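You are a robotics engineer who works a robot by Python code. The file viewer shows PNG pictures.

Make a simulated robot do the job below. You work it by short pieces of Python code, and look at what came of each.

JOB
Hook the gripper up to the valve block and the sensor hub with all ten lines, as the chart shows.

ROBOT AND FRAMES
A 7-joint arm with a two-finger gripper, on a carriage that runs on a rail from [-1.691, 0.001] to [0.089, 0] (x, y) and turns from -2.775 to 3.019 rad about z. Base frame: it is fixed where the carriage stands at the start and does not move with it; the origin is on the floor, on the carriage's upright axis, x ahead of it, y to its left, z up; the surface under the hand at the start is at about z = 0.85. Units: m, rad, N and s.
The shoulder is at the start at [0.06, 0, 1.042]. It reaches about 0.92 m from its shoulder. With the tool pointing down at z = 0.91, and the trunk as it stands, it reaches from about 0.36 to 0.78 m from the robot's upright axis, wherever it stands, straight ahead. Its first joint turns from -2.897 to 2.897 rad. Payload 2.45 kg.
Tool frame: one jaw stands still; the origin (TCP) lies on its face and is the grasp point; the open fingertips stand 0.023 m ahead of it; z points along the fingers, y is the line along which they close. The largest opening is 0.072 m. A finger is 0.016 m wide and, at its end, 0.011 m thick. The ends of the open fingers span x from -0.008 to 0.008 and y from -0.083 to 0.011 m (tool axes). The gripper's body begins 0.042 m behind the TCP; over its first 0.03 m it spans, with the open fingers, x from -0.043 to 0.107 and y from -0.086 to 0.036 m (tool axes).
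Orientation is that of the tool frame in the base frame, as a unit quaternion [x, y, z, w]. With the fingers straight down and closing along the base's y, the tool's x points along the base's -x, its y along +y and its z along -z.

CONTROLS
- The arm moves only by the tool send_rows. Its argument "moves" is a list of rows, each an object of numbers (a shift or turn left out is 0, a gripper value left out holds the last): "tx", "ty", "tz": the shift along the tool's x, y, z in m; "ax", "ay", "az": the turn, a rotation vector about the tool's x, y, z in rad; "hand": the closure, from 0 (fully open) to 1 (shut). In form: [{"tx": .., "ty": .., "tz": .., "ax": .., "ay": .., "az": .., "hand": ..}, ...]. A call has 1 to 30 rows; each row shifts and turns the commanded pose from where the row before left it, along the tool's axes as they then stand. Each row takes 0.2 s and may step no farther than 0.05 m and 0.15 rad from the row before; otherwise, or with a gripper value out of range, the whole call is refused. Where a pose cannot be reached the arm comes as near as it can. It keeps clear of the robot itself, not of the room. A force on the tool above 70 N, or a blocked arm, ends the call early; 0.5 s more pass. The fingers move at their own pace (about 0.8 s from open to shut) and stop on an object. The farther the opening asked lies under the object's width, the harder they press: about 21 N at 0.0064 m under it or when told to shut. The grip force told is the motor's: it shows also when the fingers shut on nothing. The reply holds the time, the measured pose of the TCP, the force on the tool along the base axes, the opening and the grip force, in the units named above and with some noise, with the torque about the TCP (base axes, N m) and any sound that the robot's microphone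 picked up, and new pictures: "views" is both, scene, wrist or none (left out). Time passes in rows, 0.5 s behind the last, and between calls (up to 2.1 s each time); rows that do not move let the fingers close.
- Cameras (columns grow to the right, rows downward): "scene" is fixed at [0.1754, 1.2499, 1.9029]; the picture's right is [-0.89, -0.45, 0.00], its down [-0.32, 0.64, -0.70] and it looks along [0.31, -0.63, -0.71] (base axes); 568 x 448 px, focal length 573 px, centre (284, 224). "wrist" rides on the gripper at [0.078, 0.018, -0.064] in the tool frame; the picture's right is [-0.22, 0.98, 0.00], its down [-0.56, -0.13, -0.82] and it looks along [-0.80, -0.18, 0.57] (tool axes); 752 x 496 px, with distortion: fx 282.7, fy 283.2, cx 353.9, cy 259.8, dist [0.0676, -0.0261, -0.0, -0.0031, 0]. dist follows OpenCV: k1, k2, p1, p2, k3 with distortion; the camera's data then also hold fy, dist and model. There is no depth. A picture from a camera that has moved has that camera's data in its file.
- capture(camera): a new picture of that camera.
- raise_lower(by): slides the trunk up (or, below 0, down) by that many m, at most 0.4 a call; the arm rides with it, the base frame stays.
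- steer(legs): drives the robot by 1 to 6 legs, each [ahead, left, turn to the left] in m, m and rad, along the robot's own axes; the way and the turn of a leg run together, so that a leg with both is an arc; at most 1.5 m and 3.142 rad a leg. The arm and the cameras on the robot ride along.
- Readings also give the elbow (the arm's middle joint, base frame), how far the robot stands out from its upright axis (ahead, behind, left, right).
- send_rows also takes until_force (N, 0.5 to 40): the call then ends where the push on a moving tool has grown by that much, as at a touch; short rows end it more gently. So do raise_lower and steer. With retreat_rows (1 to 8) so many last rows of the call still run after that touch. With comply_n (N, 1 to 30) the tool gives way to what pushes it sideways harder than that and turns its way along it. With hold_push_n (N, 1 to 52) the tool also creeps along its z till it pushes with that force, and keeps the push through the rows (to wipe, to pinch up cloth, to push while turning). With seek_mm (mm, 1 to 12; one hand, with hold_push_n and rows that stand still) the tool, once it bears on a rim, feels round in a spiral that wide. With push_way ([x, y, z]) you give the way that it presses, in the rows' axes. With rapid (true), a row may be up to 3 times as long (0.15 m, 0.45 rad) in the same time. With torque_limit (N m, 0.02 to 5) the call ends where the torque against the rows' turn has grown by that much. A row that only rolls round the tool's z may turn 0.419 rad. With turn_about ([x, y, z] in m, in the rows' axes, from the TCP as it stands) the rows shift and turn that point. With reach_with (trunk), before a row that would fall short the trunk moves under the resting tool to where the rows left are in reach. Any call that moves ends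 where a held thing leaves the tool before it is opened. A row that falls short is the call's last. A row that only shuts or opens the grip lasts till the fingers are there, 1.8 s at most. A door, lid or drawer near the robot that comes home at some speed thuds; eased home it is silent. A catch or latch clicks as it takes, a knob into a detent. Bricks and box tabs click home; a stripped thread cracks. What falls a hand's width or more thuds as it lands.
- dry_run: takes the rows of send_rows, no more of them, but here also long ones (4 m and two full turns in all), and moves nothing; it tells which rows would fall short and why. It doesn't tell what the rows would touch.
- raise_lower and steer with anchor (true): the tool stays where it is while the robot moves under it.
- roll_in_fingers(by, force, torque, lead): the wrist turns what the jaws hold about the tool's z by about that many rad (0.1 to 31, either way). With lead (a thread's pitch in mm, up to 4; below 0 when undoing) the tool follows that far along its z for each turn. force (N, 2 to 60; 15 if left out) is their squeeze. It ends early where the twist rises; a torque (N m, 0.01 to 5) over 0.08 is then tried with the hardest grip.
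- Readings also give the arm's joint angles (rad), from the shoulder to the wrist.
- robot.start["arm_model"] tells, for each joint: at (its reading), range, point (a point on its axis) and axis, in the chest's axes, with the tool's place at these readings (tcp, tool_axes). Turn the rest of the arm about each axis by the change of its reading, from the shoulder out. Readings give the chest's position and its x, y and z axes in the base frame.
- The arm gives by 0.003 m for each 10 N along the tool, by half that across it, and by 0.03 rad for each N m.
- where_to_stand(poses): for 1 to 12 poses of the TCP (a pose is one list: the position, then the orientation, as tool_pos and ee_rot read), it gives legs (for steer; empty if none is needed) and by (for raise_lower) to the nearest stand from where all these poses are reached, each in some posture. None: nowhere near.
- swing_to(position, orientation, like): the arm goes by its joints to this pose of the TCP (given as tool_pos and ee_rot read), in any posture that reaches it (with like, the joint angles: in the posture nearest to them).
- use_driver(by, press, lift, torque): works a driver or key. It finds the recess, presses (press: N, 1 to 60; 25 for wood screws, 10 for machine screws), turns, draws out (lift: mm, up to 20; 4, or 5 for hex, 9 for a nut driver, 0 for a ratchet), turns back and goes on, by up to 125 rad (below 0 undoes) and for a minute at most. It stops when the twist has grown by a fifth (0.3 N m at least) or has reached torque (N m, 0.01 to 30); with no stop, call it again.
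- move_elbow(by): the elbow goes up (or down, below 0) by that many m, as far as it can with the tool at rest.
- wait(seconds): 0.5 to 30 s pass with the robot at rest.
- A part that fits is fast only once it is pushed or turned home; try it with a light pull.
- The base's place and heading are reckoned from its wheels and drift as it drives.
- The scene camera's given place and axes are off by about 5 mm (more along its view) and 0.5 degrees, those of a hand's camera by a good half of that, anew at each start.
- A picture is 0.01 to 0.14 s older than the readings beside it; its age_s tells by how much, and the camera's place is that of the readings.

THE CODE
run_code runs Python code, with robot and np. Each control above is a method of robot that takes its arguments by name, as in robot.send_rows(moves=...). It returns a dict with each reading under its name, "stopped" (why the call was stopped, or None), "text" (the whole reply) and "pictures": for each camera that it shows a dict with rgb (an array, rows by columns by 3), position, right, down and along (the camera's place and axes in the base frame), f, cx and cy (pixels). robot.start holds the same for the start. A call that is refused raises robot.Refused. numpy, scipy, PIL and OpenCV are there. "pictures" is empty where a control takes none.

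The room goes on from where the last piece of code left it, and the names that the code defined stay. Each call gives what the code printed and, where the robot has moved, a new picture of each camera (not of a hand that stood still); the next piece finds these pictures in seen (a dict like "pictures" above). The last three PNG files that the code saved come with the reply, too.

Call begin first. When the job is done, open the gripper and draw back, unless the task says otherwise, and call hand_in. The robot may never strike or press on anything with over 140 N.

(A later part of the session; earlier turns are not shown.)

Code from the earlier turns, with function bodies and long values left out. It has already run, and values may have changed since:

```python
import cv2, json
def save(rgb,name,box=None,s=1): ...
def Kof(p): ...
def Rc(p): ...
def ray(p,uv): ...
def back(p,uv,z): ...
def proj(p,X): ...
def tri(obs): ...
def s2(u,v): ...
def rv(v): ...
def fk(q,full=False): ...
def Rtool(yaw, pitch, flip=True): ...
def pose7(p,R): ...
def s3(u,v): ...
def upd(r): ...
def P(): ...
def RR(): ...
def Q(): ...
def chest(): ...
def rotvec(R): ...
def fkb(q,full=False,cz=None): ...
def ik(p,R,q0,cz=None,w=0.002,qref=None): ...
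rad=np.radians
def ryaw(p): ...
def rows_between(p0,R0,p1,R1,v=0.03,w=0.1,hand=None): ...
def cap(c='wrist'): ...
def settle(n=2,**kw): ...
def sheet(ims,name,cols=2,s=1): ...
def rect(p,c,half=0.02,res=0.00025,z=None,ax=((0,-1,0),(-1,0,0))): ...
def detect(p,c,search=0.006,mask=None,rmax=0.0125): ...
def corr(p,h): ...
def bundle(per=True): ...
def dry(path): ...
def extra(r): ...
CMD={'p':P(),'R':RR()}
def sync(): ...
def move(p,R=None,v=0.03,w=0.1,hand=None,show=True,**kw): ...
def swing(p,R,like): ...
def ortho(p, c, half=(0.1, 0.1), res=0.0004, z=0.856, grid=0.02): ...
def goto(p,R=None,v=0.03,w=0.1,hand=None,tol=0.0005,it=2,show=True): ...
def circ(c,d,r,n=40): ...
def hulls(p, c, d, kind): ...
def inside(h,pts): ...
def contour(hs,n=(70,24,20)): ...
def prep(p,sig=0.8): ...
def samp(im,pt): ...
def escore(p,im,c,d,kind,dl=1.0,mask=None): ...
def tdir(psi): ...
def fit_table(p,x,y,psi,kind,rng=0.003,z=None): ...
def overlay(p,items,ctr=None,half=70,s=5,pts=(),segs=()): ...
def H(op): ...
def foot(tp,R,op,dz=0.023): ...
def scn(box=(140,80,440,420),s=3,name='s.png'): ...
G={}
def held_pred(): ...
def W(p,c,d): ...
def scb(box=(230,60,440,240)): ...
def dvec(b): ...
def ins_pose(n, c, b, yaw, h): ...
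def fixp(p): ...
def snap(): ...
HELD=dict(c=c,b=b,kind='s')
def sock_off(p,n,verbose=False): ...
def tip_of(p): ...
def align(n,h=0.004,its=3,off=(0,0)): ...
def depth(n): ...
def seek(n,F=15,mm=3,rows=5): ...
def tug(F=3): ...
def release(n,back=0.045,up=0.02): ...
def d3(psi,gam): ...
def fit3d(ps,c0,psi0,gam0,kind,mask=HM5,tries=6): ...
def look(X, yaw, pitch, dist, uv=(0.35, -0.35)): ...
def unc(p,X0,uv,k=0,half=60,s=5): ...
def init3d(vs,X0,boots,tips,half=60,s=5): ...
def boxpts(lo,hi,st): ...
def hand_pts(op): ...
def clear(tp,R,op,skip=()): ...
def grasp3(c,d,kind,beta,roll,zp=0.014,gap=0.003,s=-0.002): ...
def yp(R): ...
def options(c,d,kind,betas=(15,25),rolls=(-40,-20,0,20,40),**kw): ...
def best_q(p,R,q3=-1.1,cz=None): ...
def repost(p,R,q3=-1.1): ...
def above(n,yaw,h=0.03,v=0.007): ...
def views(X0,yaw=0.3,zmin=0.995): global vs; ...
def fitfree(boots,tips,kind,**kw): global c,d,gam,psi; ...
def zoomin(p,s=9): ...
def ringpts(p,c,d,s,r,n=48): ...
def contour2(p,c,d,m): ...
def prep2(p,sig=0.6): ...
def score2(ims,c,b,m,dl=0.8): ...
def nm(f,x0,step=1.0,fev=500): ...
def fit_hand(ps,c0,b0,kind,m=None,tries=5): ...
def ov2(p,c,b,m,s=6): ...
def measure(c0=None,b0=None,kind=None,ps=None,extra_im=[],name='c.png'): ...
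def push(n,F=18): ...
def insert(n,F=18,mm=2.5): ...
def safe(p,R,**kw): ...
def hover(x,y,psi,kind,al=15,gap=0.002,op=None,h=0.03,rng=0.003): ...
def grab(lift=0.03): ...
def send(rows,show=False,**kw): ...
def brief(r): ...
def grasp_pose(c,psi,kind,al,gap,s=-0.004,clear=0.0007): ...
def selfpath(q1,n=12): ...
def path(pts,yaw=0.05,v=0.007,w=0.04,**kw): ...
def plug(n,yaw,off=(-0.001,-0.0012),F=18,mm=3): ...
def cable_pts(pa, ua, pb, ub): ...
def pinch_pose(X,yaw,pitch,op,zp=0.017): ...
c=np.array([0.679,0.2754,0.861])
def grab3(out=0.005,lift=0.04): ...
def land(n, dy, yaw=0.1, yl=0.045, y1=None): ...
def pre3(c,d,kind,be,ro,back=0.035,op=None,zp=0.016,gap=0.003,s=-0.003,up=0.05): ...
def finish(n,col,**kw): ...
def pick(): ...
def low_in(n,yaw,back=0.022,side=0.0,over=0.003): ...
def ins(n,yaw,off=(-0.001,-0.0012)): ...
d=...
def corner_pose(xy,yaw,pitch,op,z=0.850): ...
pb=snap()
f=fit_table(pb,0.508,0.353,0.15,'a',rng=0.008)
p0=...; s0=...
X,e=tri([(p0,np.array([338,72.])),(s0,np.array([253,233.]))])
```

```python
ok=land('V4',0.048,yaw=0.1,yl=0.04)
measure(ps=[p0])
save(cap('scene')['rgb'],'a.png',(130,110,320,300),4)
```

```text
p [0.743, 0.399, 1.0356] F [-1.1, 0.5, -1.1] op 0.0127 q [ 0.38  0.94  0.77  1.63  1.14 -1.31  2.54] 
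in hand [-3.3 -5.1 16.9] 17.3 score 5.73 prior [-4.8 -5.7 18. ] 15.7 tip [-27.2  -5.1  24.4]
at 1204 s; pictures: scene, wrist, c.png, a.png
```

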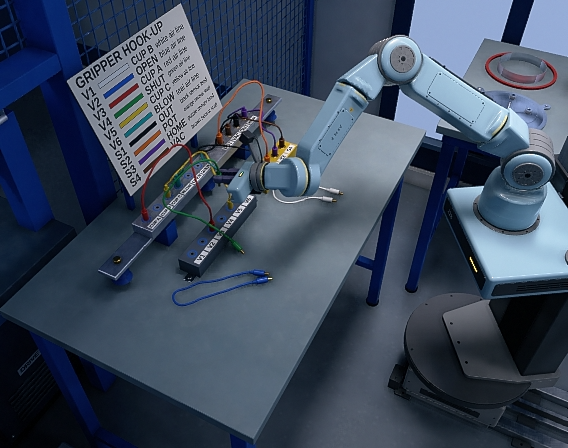

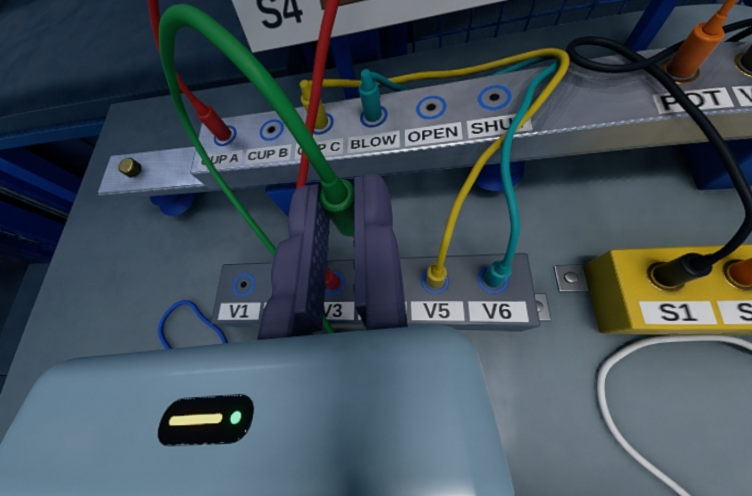

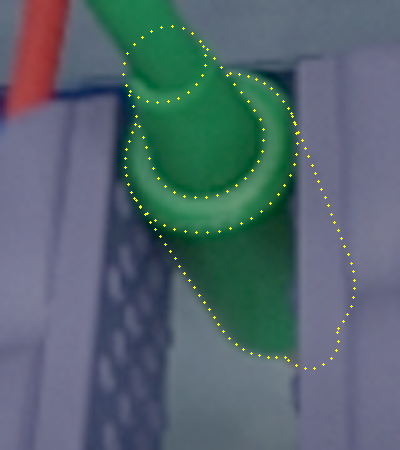

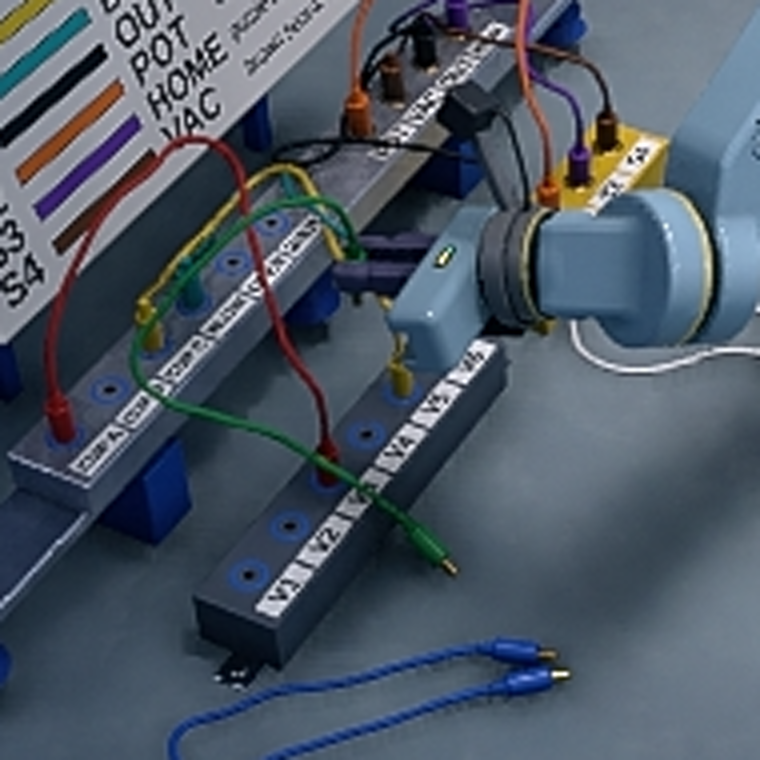

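```python
above('V4',0.15)
save(cap('scene')['rgb'],'a.png',(130,110,320,300),4)
```

```text
every row is in reach [(6.2, 'fix', 'valve'), (6.2, 'mov', 'valve'), (7.7, 'mov', 'V3'), (14.4, 'fix', 'V5')]
p [0.7494, 0.3993, 0.9526] F [-0.8, 0.2, -1.3] op 0.0127 q [ 0.38  1.08  0.74  1.63  0.99 -1.31  2.62] 
   err mm [-0.1 -1.1  0.2] rot [-0.006  0.001 -0.006]
at 1208 s; pictures: scene, wrist, a.png
```

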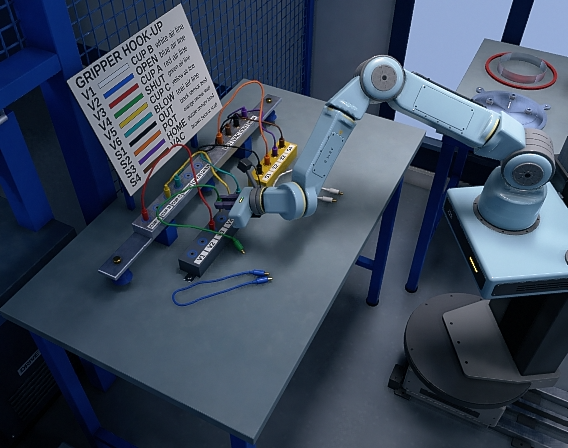

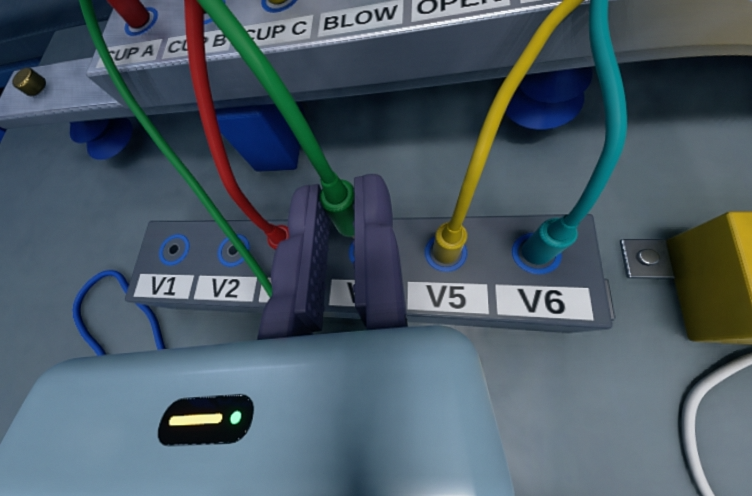

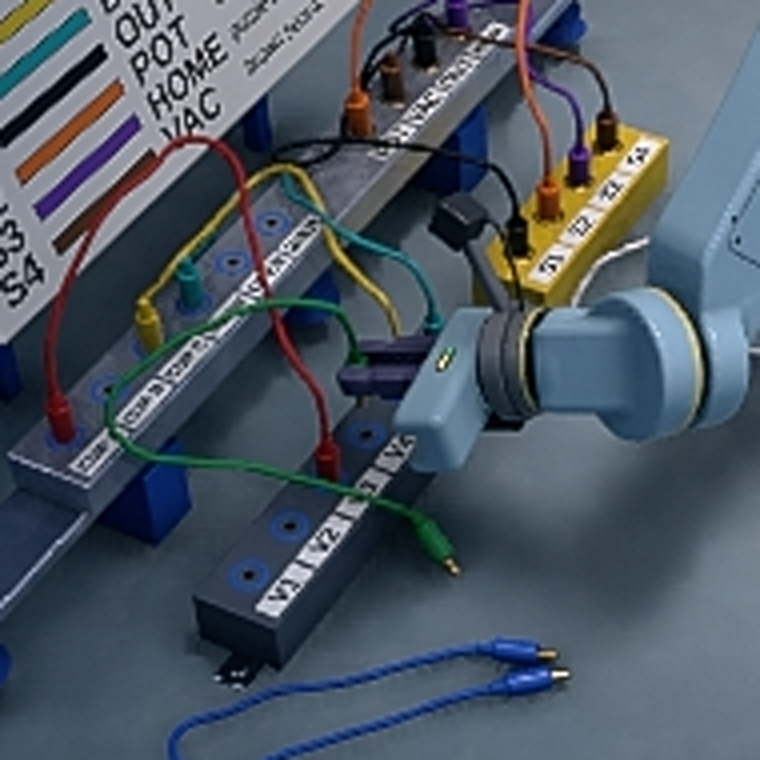

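```python
ok=plug('V4',0.15)
if ok: finish('V4','green',up=0.035)
```

```text
align V4 e mm [ 0.7 -2.1  0. ] tilt [0.4 0.1 0. ] rings 1 [ 0.2 -0.2  0. ]
align V4 e mm [-0.1  0.5 -0.7] tilt [-0.  -0.2 -0. ] rings 1 [-1.7 -0.6  0. ]
   >> stopped in row 8: force guard
   tip rel mm [ 0.5 -0.4 -1.1] F [-0.4, 0.3, 0.0] op 0.0127
   >> heard: snap
   tip rel mm [ 0.7 -0.6 -7.8] F [-0.5, -0.9, 17.0] op 0.0127
SNAP depth 7.8
   eased [0.0, 2.1, 1.8]
   >> stopped in row 5: force guard
   tug: rose mm 0.2 F [-0.9, -0.2, -2.2] held
p [0.7057, 0.3888, 0.9628] F [0.6, 0.2, 0.0] op 0.0199 q [ 0.39  1.01  0.74  1.8   1.03 -1.41  2.74] 
   err mm [-0.7 -1.7  0.6] rot [0.002 0.003 0.001]
at 1222 s; pictures: scene, wrist, a.png
```

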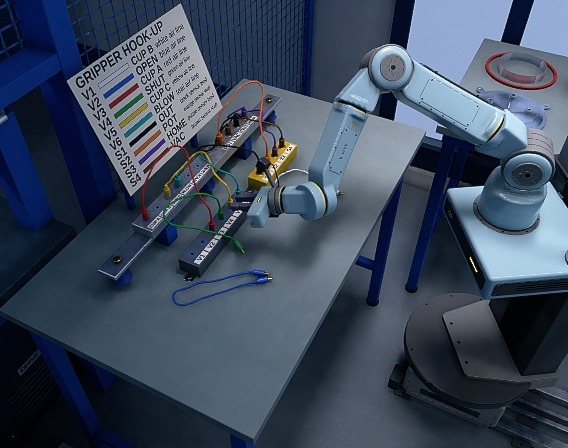

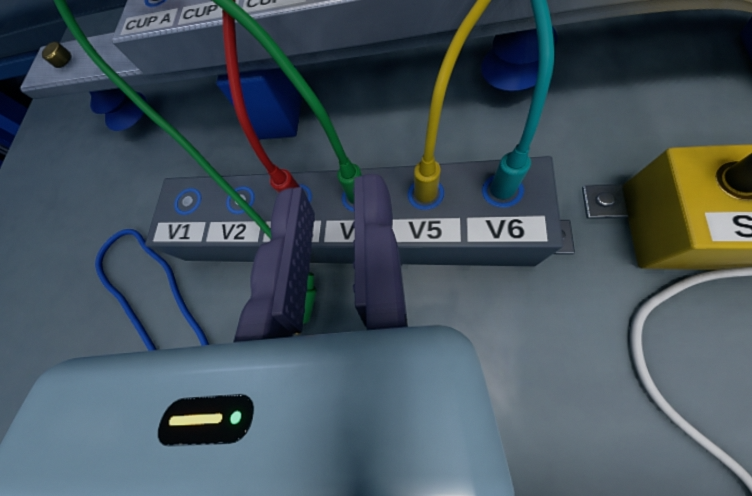

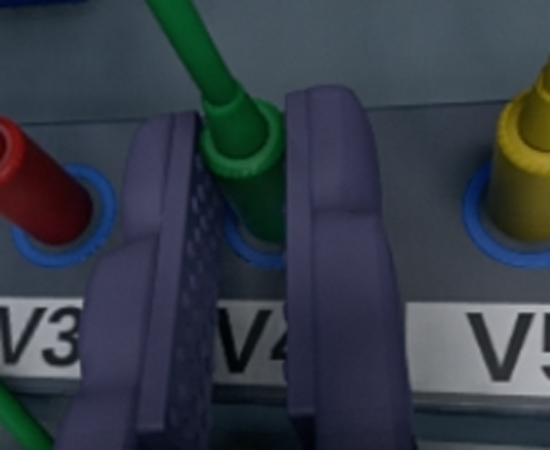

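```python
move(CMD['p']+[-0.03,0,0.05],show=False); views([0.682,0.45,0.866],yaw=0.35,zmin=1.0)
```

```text
[ 0.63   0.829  1.021  1.911  1.534 -0.932  1.969]
at 1229 s; pictures: scene, wrist, a.png
```

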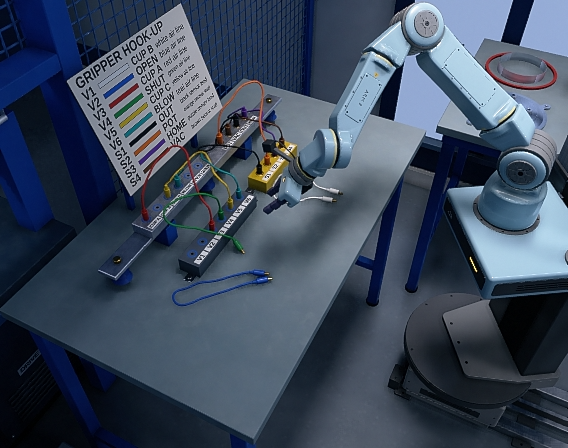

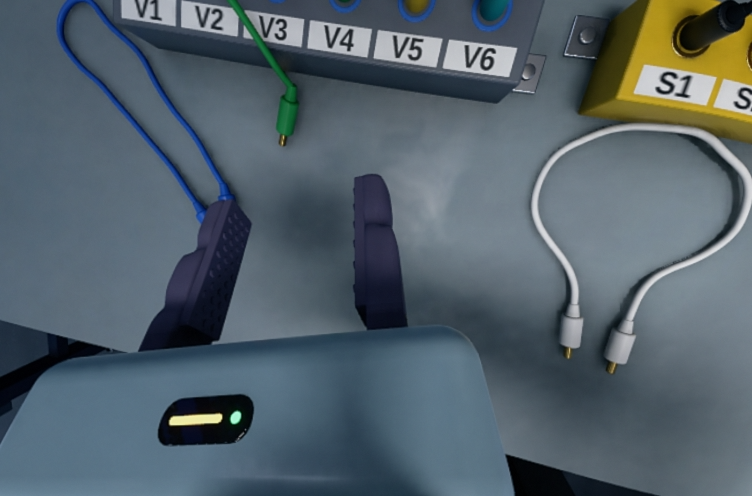

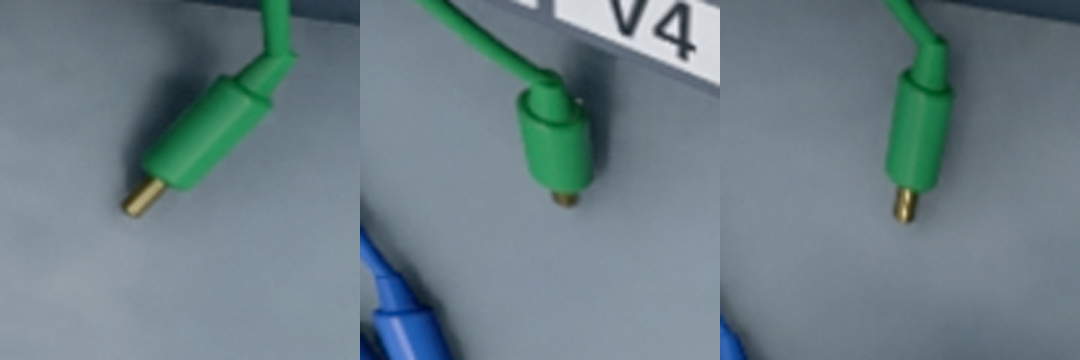

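```python
fitfree([(288,57),(547,80),(935,42)],[(131,211),(566,201),(904,217)],'a',betas=(20,),rolls=(0,),zp=0.0165)
```

```text
init [0.7122 0.4408 0.8761] [0.6741 0.4544 0.8529] len 0.0466 [array([ 0., -1.]), array([-0.3,  0.3]), array([0.4, 0.8])] [array([0.3, 0.1]), array([-0.5, -0.8]), array([0.2, 0.7])]
  fit3d [0.6941 0.4479 0.8648] [-19.8  30.9] 7.39
  fit3d [0.6942 0.4479 0.8647] [-19.5  30.6] 7.38
  fit3d [0.6942 0.4479 0.8647] [-19.7  30.7] 7.38
20 0 yaw/pitch/roll [-20.  79.   0.] wrist 0.668 ik 0.0 [ 0.3  1.3  1.   1.1  2.3 -1.5  2. ] [(7.3, 'fix', 'table'), (7.3, 'mov', 'table'), (15.1, 'mov', 'valve')]
at 1229 s; pictures: b.png
```

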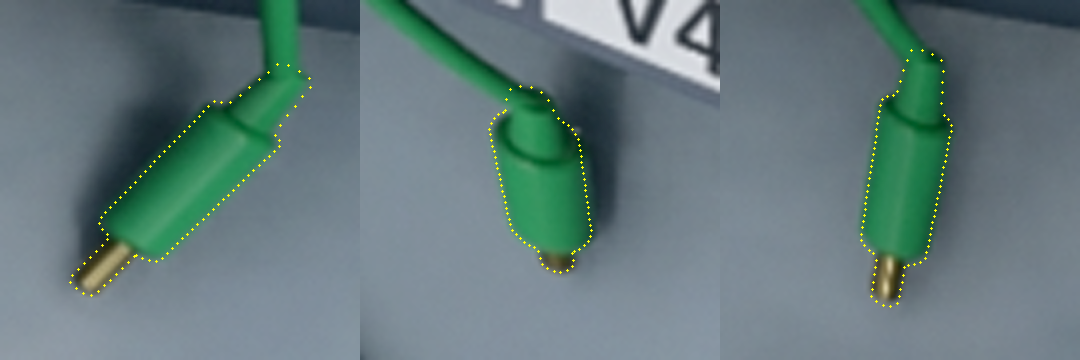

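```python
p=pre3(c,d,'a',20,0,zp=0.0165)
save(cap('scene')['rgb'],'b.png',(130,110,320,300),4)
```

```text
[-20.  79.   0.] [(7.8, 'fix', 'table'), (7.8, 'mov', 'table'), (13.9, 'mov', 'valve'), (19.4, 'cam', 'V4')]
p [0.685, 0.441, 0.9175] F [-0.4, -0.2, 0.9] op 0.0207 q [ 0.26  1.17  0.87  1.08  2.51 -1.44  1.96] 
   err mm [ 0.8 -0.3  0.6] rot [-0.003  0.004  0.005]
at 1234 s; pictures: scene, wrist, a.png, b.png
```

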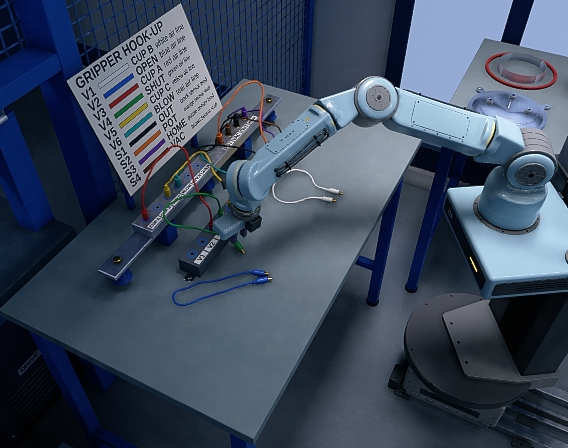

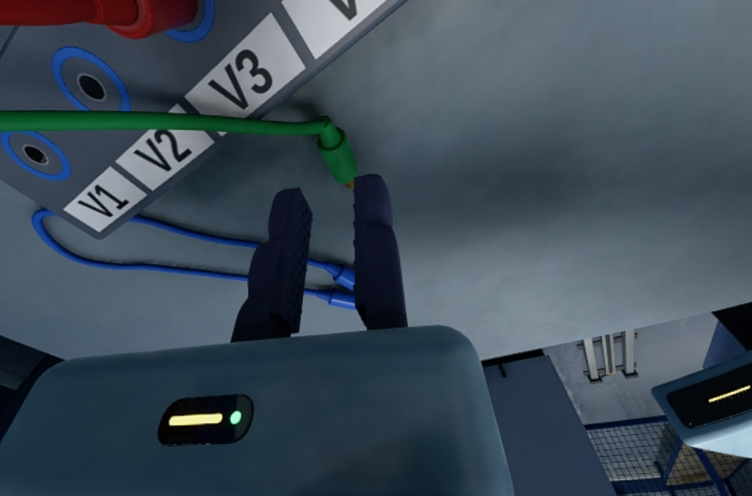

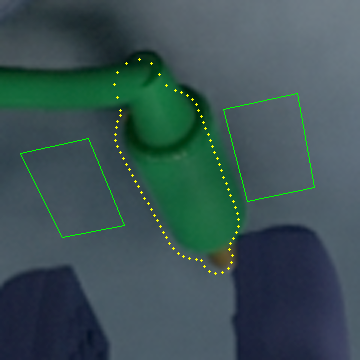

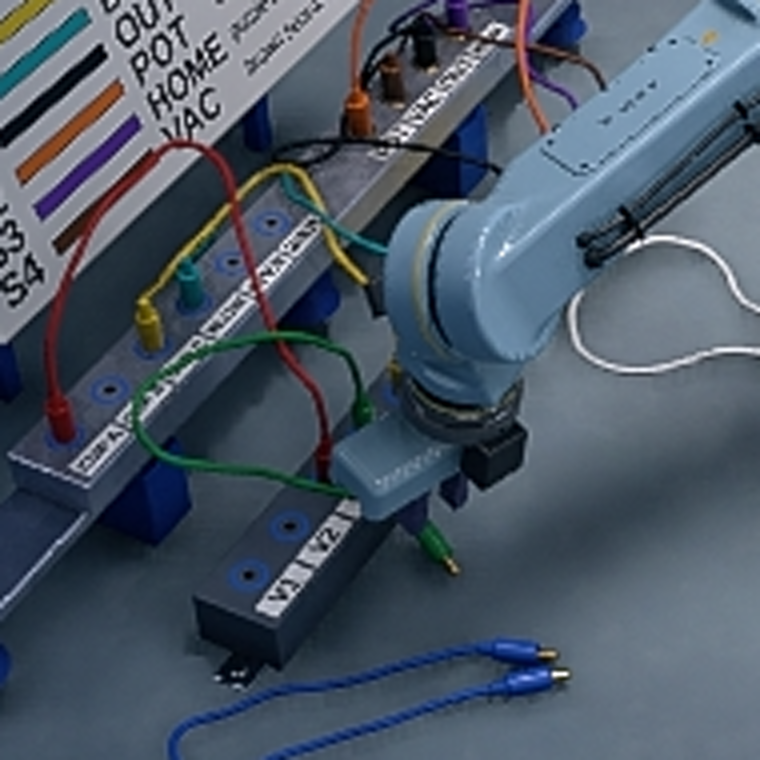

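```python
G['tp']=G['tp']+G['R'][:,1]*0.0012
ok=grab3();print(ok)
save(G['pre']['rgb'],'a.png',(240,120,460,320),3)
```

```text
reach err (tool axes) mm [ 1.7  0.9 -0.7]
opening 0.0128 20.7
in hand [-1.4 -5.3 16.3] 19.0 score 4.67 prior [-1.3 -5.4 15. ] 20.0 tip [-25.   -5.3  24.4]
True
at 1239 s; pictures: scene, wrist, c.png, a.png
```

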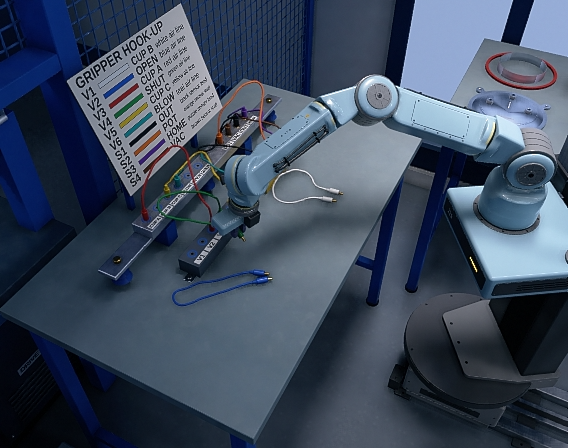

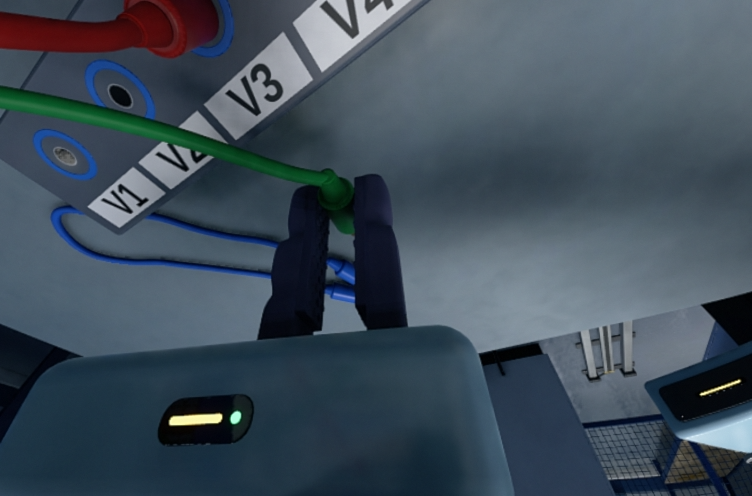

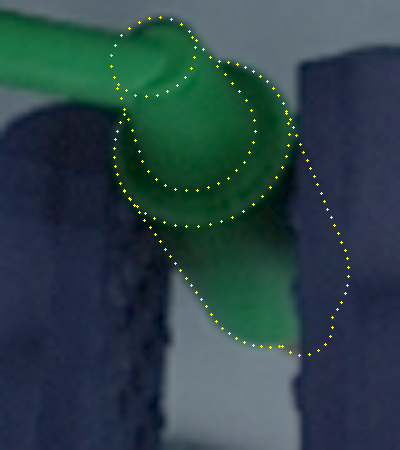

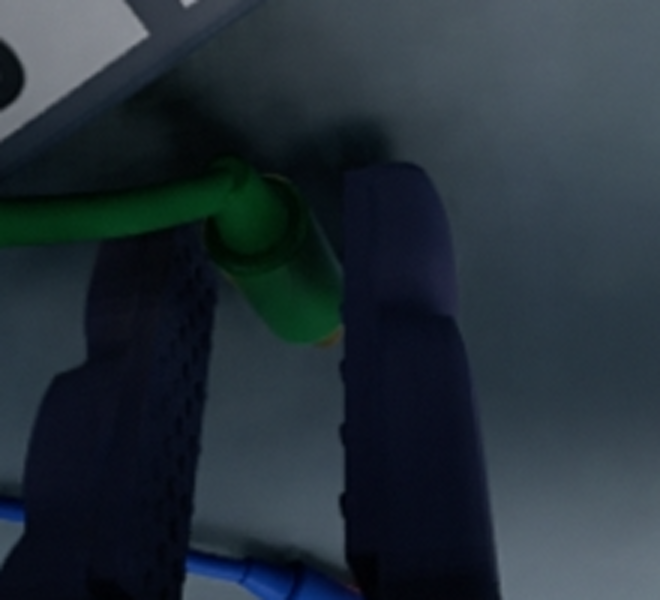

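```python
bd=np.degrees(HELD['b']);ims=[]
ok=path([([0.65,0.43,0.99],60,-0.1),([0.62,0.36,1.03],35,0.15)],until_force=4);ims.append(scb((130,110,330,290)))
if ok:
    ok=path([([0.64,0.27,1.05],bd,0.3)],until_force=4);ims.append(scb((130,110,330,290)))
sheet([cv2.resize(i,None,fx=2.8,fy=2.8,interpolation=cv2.INTER_CUBIC) for i in ims],'a.png',cols=2)
```

```text
p [0.6181, 0.3635, 1.0299] F [-1.1, 0.2, 0.5] op 0.0128 q [ 0.43  0.67  0.81  2.    1.42 -1.1   2.48] 
p [0.6387, 0.2695, 1.0497] F [-0.4, -0.8, -0.4] op 0.0128 q [ 0.75  0.65  0.87  2.25  0.81 -1.19  2.8 ]
at 1251 s; pictures: scene, wrist, a.png
```

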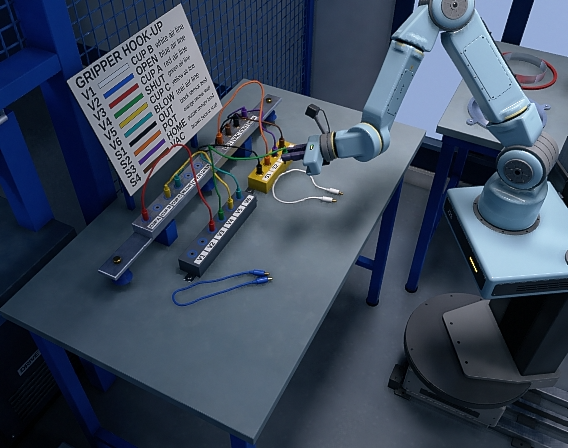

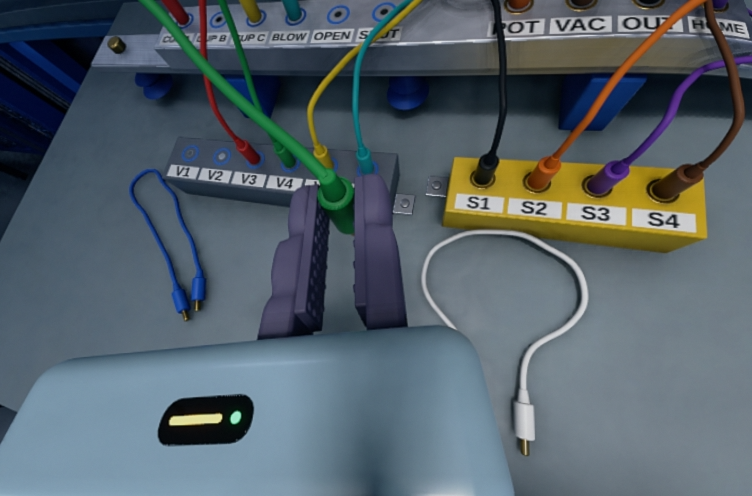

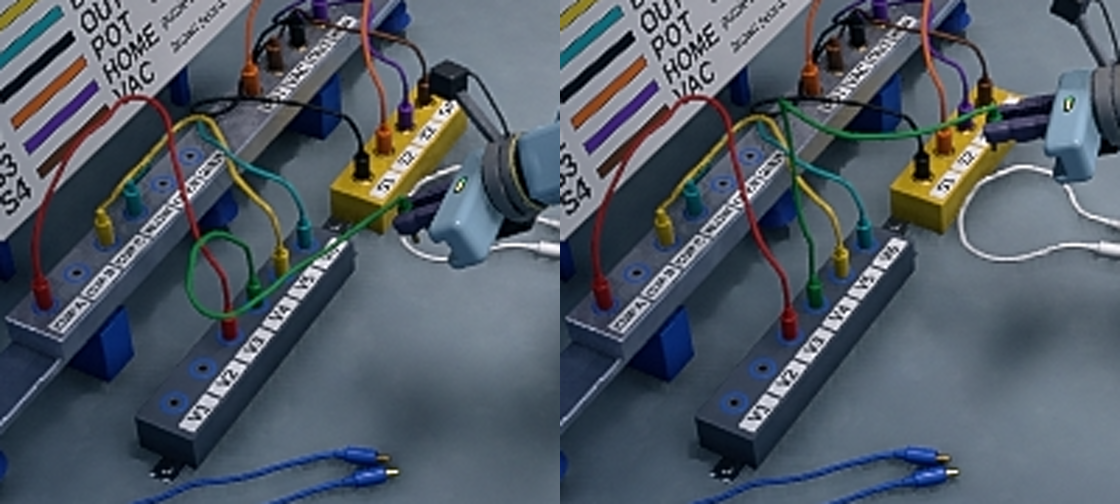

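```python
ims=[]
ok=path([([0.74,0.30,1.07],bd,0.35)],until_force=4);ims.append(scb((130,90,330,270)))
if ok:
    ok=path([([0.84,0.31,1.06],bd,0.37)],until_force=4);ims.append(scb((130,90,330,270)))
sheet([cv2.resize(i,None,fx=2.8,fy=2.8,interpolation=cv2.INTER_CUBIC) for i in ims],'a.png',cols=2)
```

```text
p [0.7389, 0.3, 1.0707] F [-0.2, -0.9, -0.1] op 0.0128 q [ 0.71  0.75  0.82  1.88  0.72 -0.86  2.54] 
p [0.8381, 0.3103, 1.0597] F [-0.2, 0.3, -0.2] op 0.0128 q [ 0.63  0.91  0.73  1.5   0.66 -0.6   2.33]
at 1261 s; pictures: scene, wrist, a.png
```

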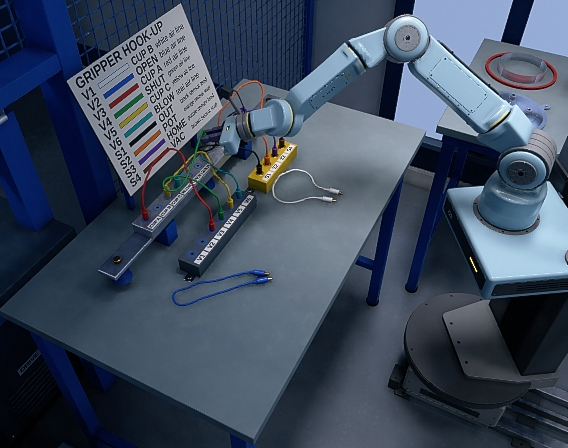

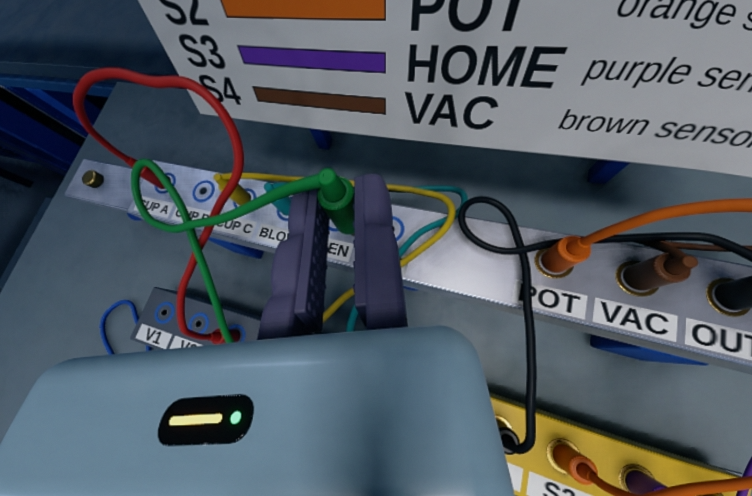

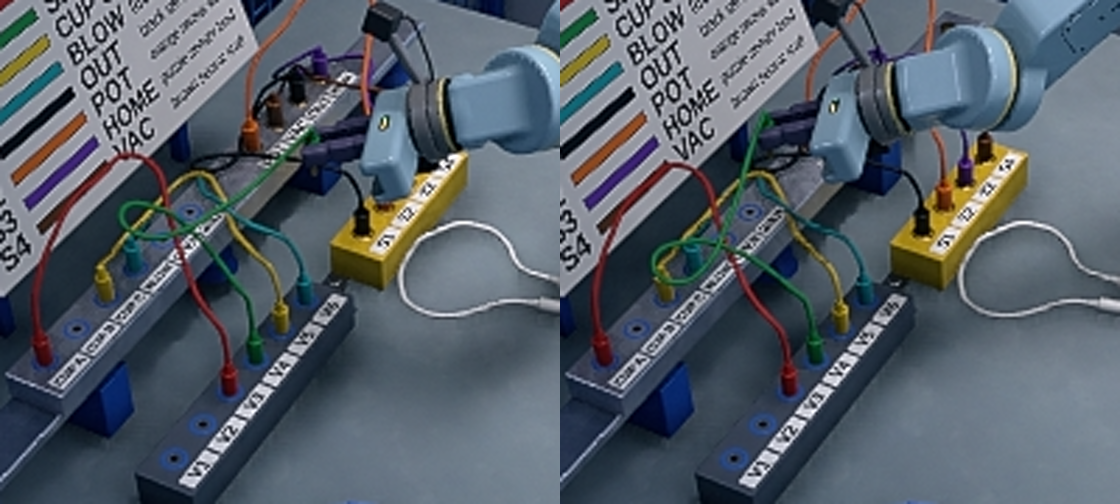

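```python
ims=[]
ok=path([([0.74,0.30,1.07],bd,0.35),([0.62,0.30,1.06],bd,0.3),([0.56,0.44,1.05],bd+8,0.3)],v=0.01,until_force=4);ims.append(scb((130,90,330,270)))
if ok:
    ok=path([([0.64,0.64,1.04],bd,0.5)],v=0.01,until_force=4);ims.append(scb((130,90,330,270)))
if ok:
    ok=path([([0.73,0.58,1.12],bd,0.5)],until_force=4);ims.append(scb((130,90,330,270)))
sheet([cv2.resize(i,None,fx=2.5,fy=2.5,interpolation=cv2.INTER_CUBIC) for i in ims],'a.png',cols=3)
```

```text
p [0.5597, 0.4426, 1.0482] F [0.5, 0.1, 0.5] op 0.0128 q [ 0.28  0.7   0.86  2.02  1.37 -1.28  2.6 ] 
p [0.6405, 0.6427, 1.0375] F [-0.5, 0.4, 0.2] op 0.0128 q [ 0.    1.09  0.83  1.26  1.14 -1.06  2.16] 
p [0.7304, 0.5816, 1.1194] F [-0.4, -0.1, 0.5] op 0.0128 q [ 0.16  1.01  0.86  1.14  1.23 -0.82  1.83]
at 1292 s; pictures: scene, wrist, a.png
```

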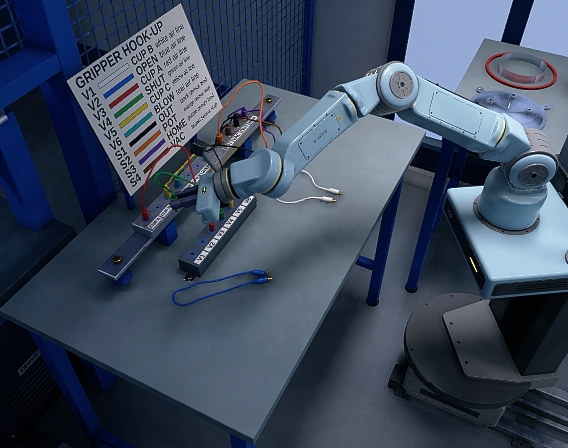

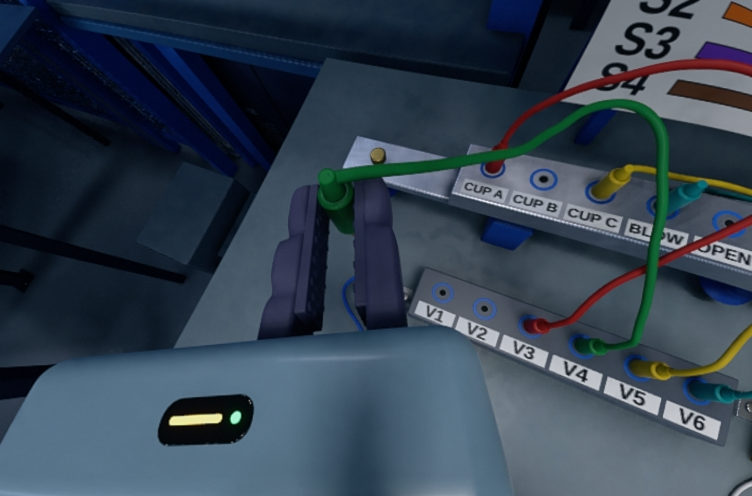

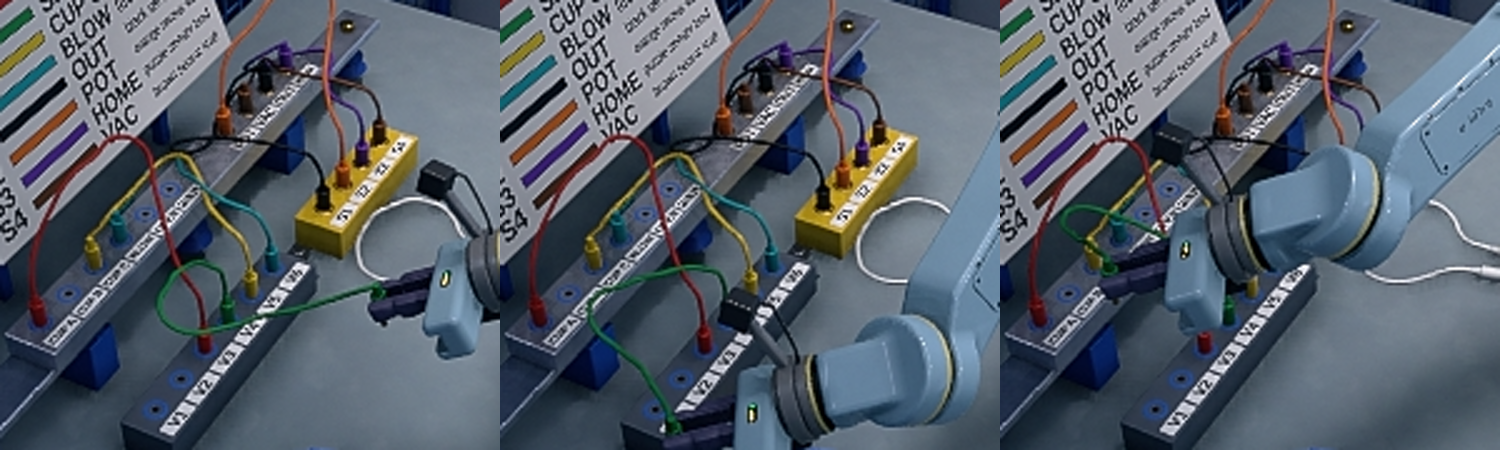

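```python
ims=[];ws=[]
for pt in [([0.78,0.57,1.16],bd,0.55),([0.84,0.525,1.175],bd,0.55),([0.87,0.43,1.17],bd,0.45),([0.875,0.34,1.15],bd,0.37)]:
    ok=path([pt],until_force=4);ims.append(scb((130,70,330,250)));ws.append(cv2.resize(snap()['rgb'],(500,330)))
    if not ok:break
sheet([cv2.resize(i,None,fx=2.5,fy=2.5,interpolation=cv2.INTER_CUBIC) for i in ims],'a.png',cols=2)
sheet(ws,'b.png',cols=2)
```

```text
p [0.7809, 0.5706, 1.1589] F [-0.3, 0.6, -0.3] op 0.0128 q [ 0.17  1.05  0.9   0.89  1.44 -0.65  1.4 ] 
p [0.8387, 0.5264, 1.1752] F [-0.4, 0.4, -0.6] op 0.0128 q [ 0.22  1.12  0.98  0.7   1.64 -0.59  1.02] 
p [0.8693, 0.4316, 1.1697] F [-0.4, 0.0, -1.2] op 0.0128 q [ 0.41  1.02  0.91  0.93  1.5  -0.55  1.27] 
p [0.874, 0.34, 1.1477] F [0.2, 0.4, -1.1] op 0.0128 q [ 0.6   0.95  0.91  1.19  1.22 -0.54  1.61]
at 1307 s; pictures: scene, wrist, a.png, b.png
```

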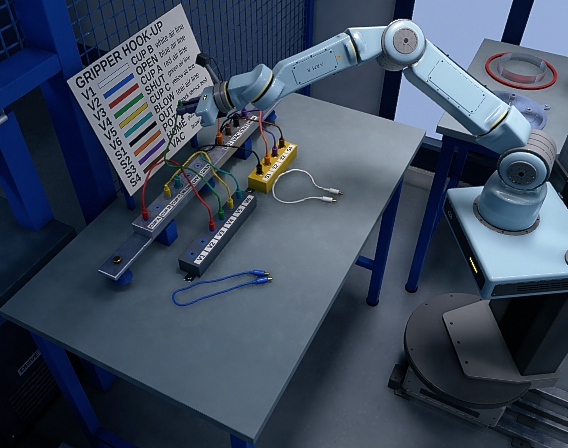

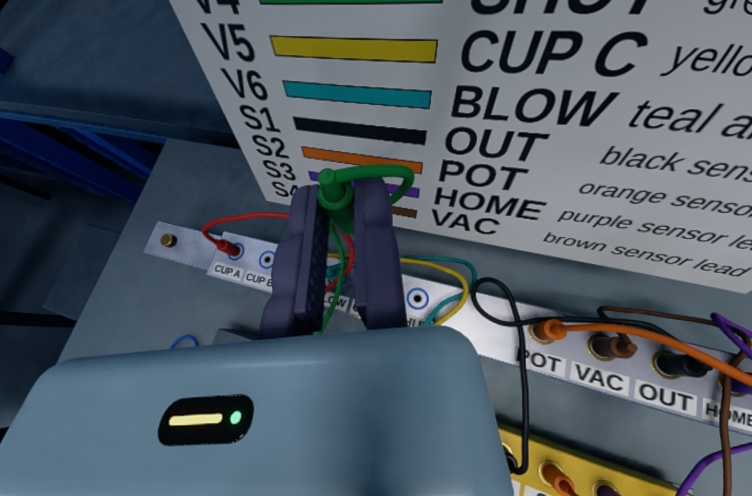

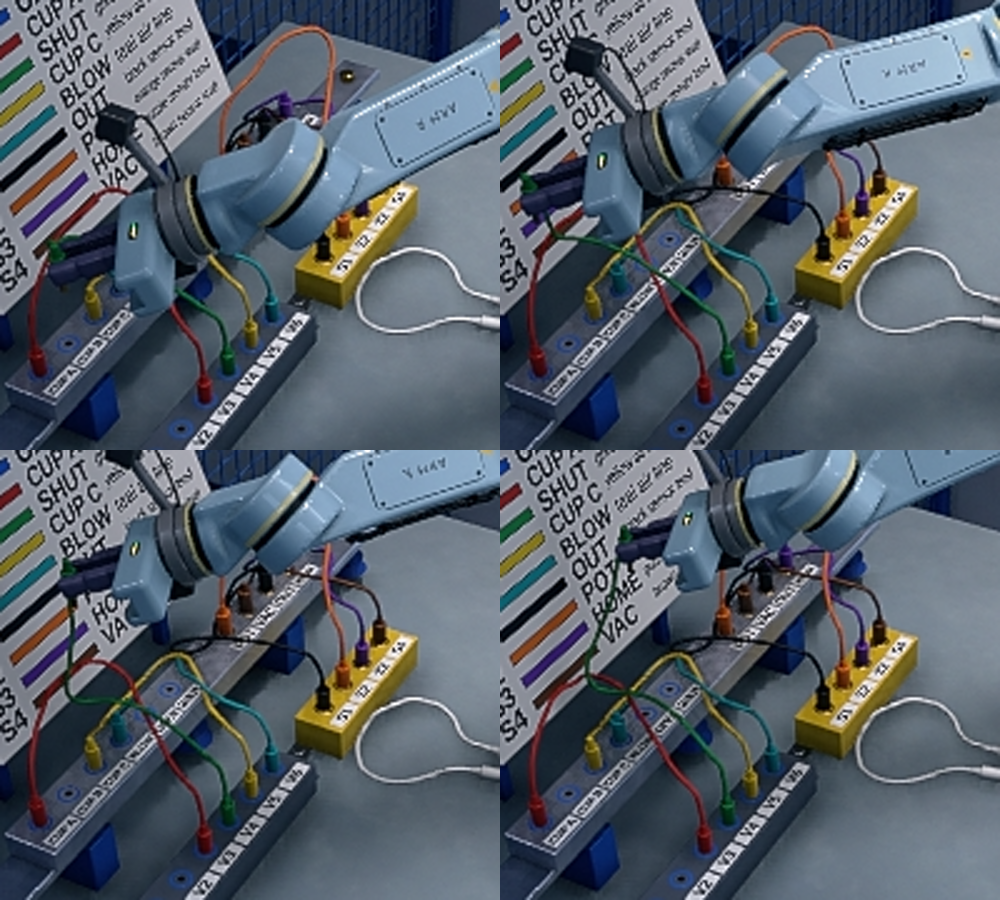

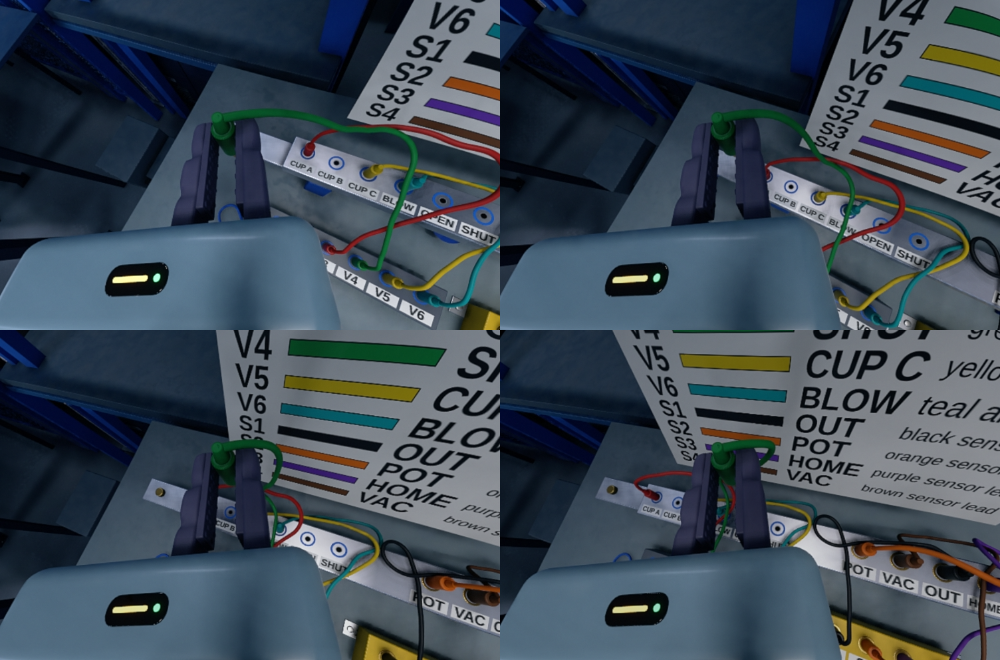

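```python
ims=[];ws=[]
for pt in [([0.872,0.325,1.10],bd,0.37),([0.87,0.31,1.05],bd,0.37)]:
    ok=path([pt],until_force=4);ims.append(scb((130,90,330,270)));ws.append(cv2.resize(snap()['rgb'],(500,330)))
    if not ok:break
sheet([cv2.resize(i,None,fx=2.5,fy=2.5,interpolation=cv2.INTER_CUBIC) for i in ims],'a.png',cols=2)
sheet(ws,'b.png',cols=2)
```

```text
p [0.8731, 0.3252, 1.1009] F [-0.2, 0.4, 0.1] op 0.0128 q [ 0.67  1.01  0.95  1.29  0.98 -0.58  1.81] 
p [0.8702, 0.3093, 1.0498] F [-0.6, -0.1, 0.4] op 0.0128 q [ 0.72  1.1   1.    1.37  0.8  -0.65  1.95]
at 1312 s; pictures: scene, wrist, a.png, b.png
```

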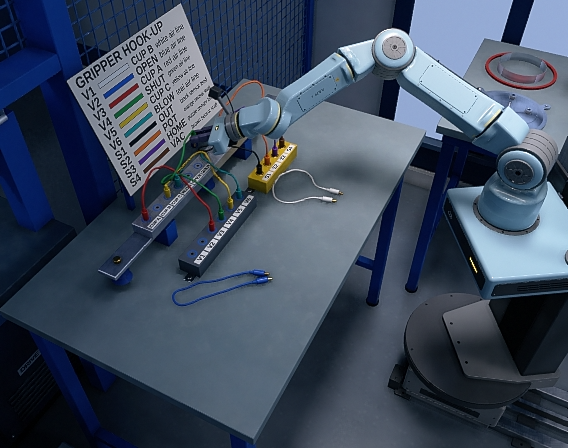

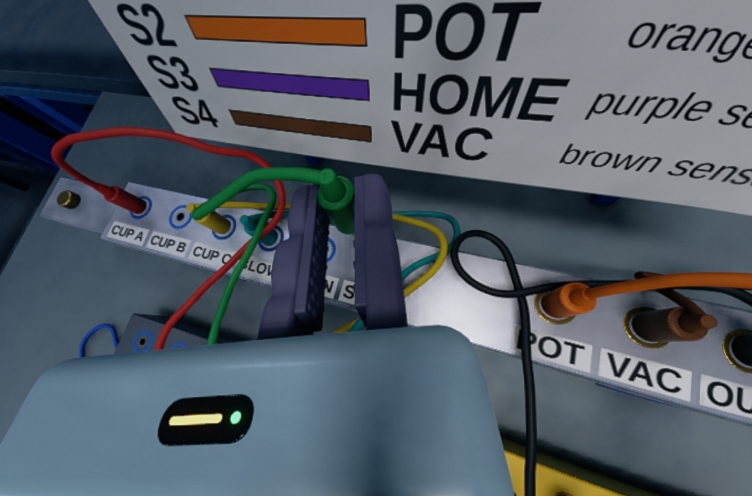

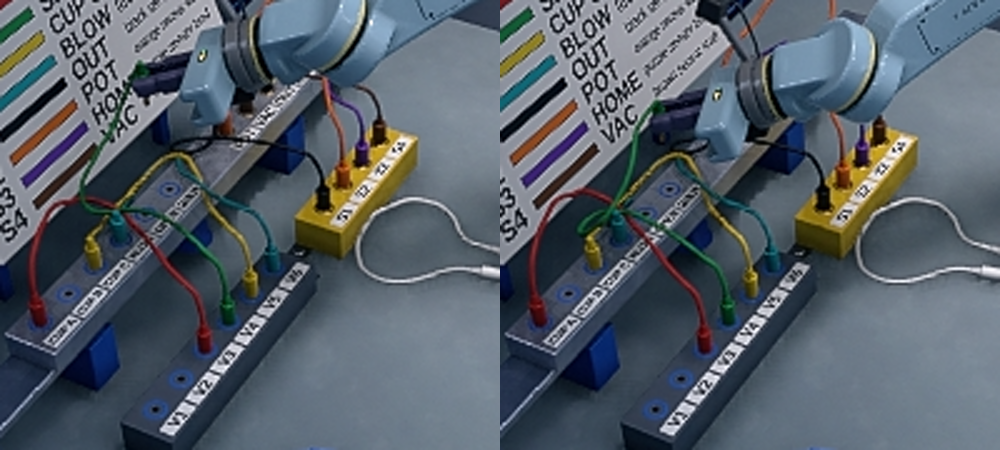

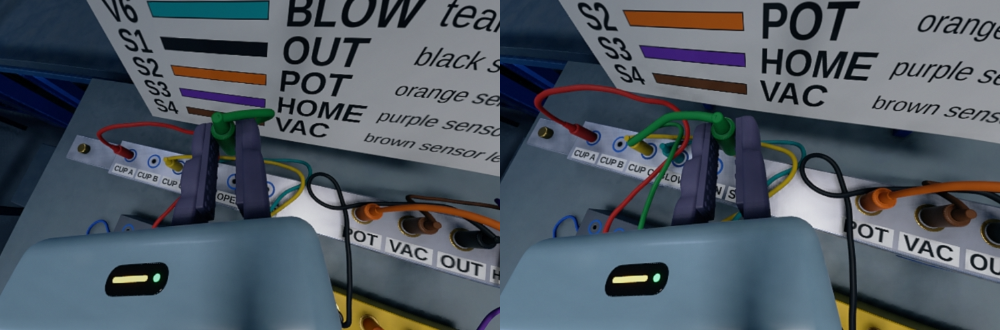

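```python
above('SHUT',0.37,h=0.03)
measure()
save(cap('scene')['rgb'],'a.png',(130,110,320,300),4)
```

```text
every row is in reach [(4.0, 'fix', 'bar'), (4.0, 'mov', 'bar'), (15.6, 'slab', 'bar'), (23.5, 'mov', 'ext')]
p [0.872, 0.3095, 1.012] F [0.2, -0.7, 0.4] op 0.0128 q [ 0.73  1.18  1.02  1.38  0.7  -0.7   2.  ] 
   err mm [0.3 0.1 1.3] rot [-0.008  0.001  0.001]
in hand [-1.4 -5.3 16.4] 18.8 score 6.1 prior [-1.4 -5.3 16.3] 19.0 tip [-25.1  -5.3  24.4]
at 1314 s; pictures: scene, wrist, c.png, a.png
```

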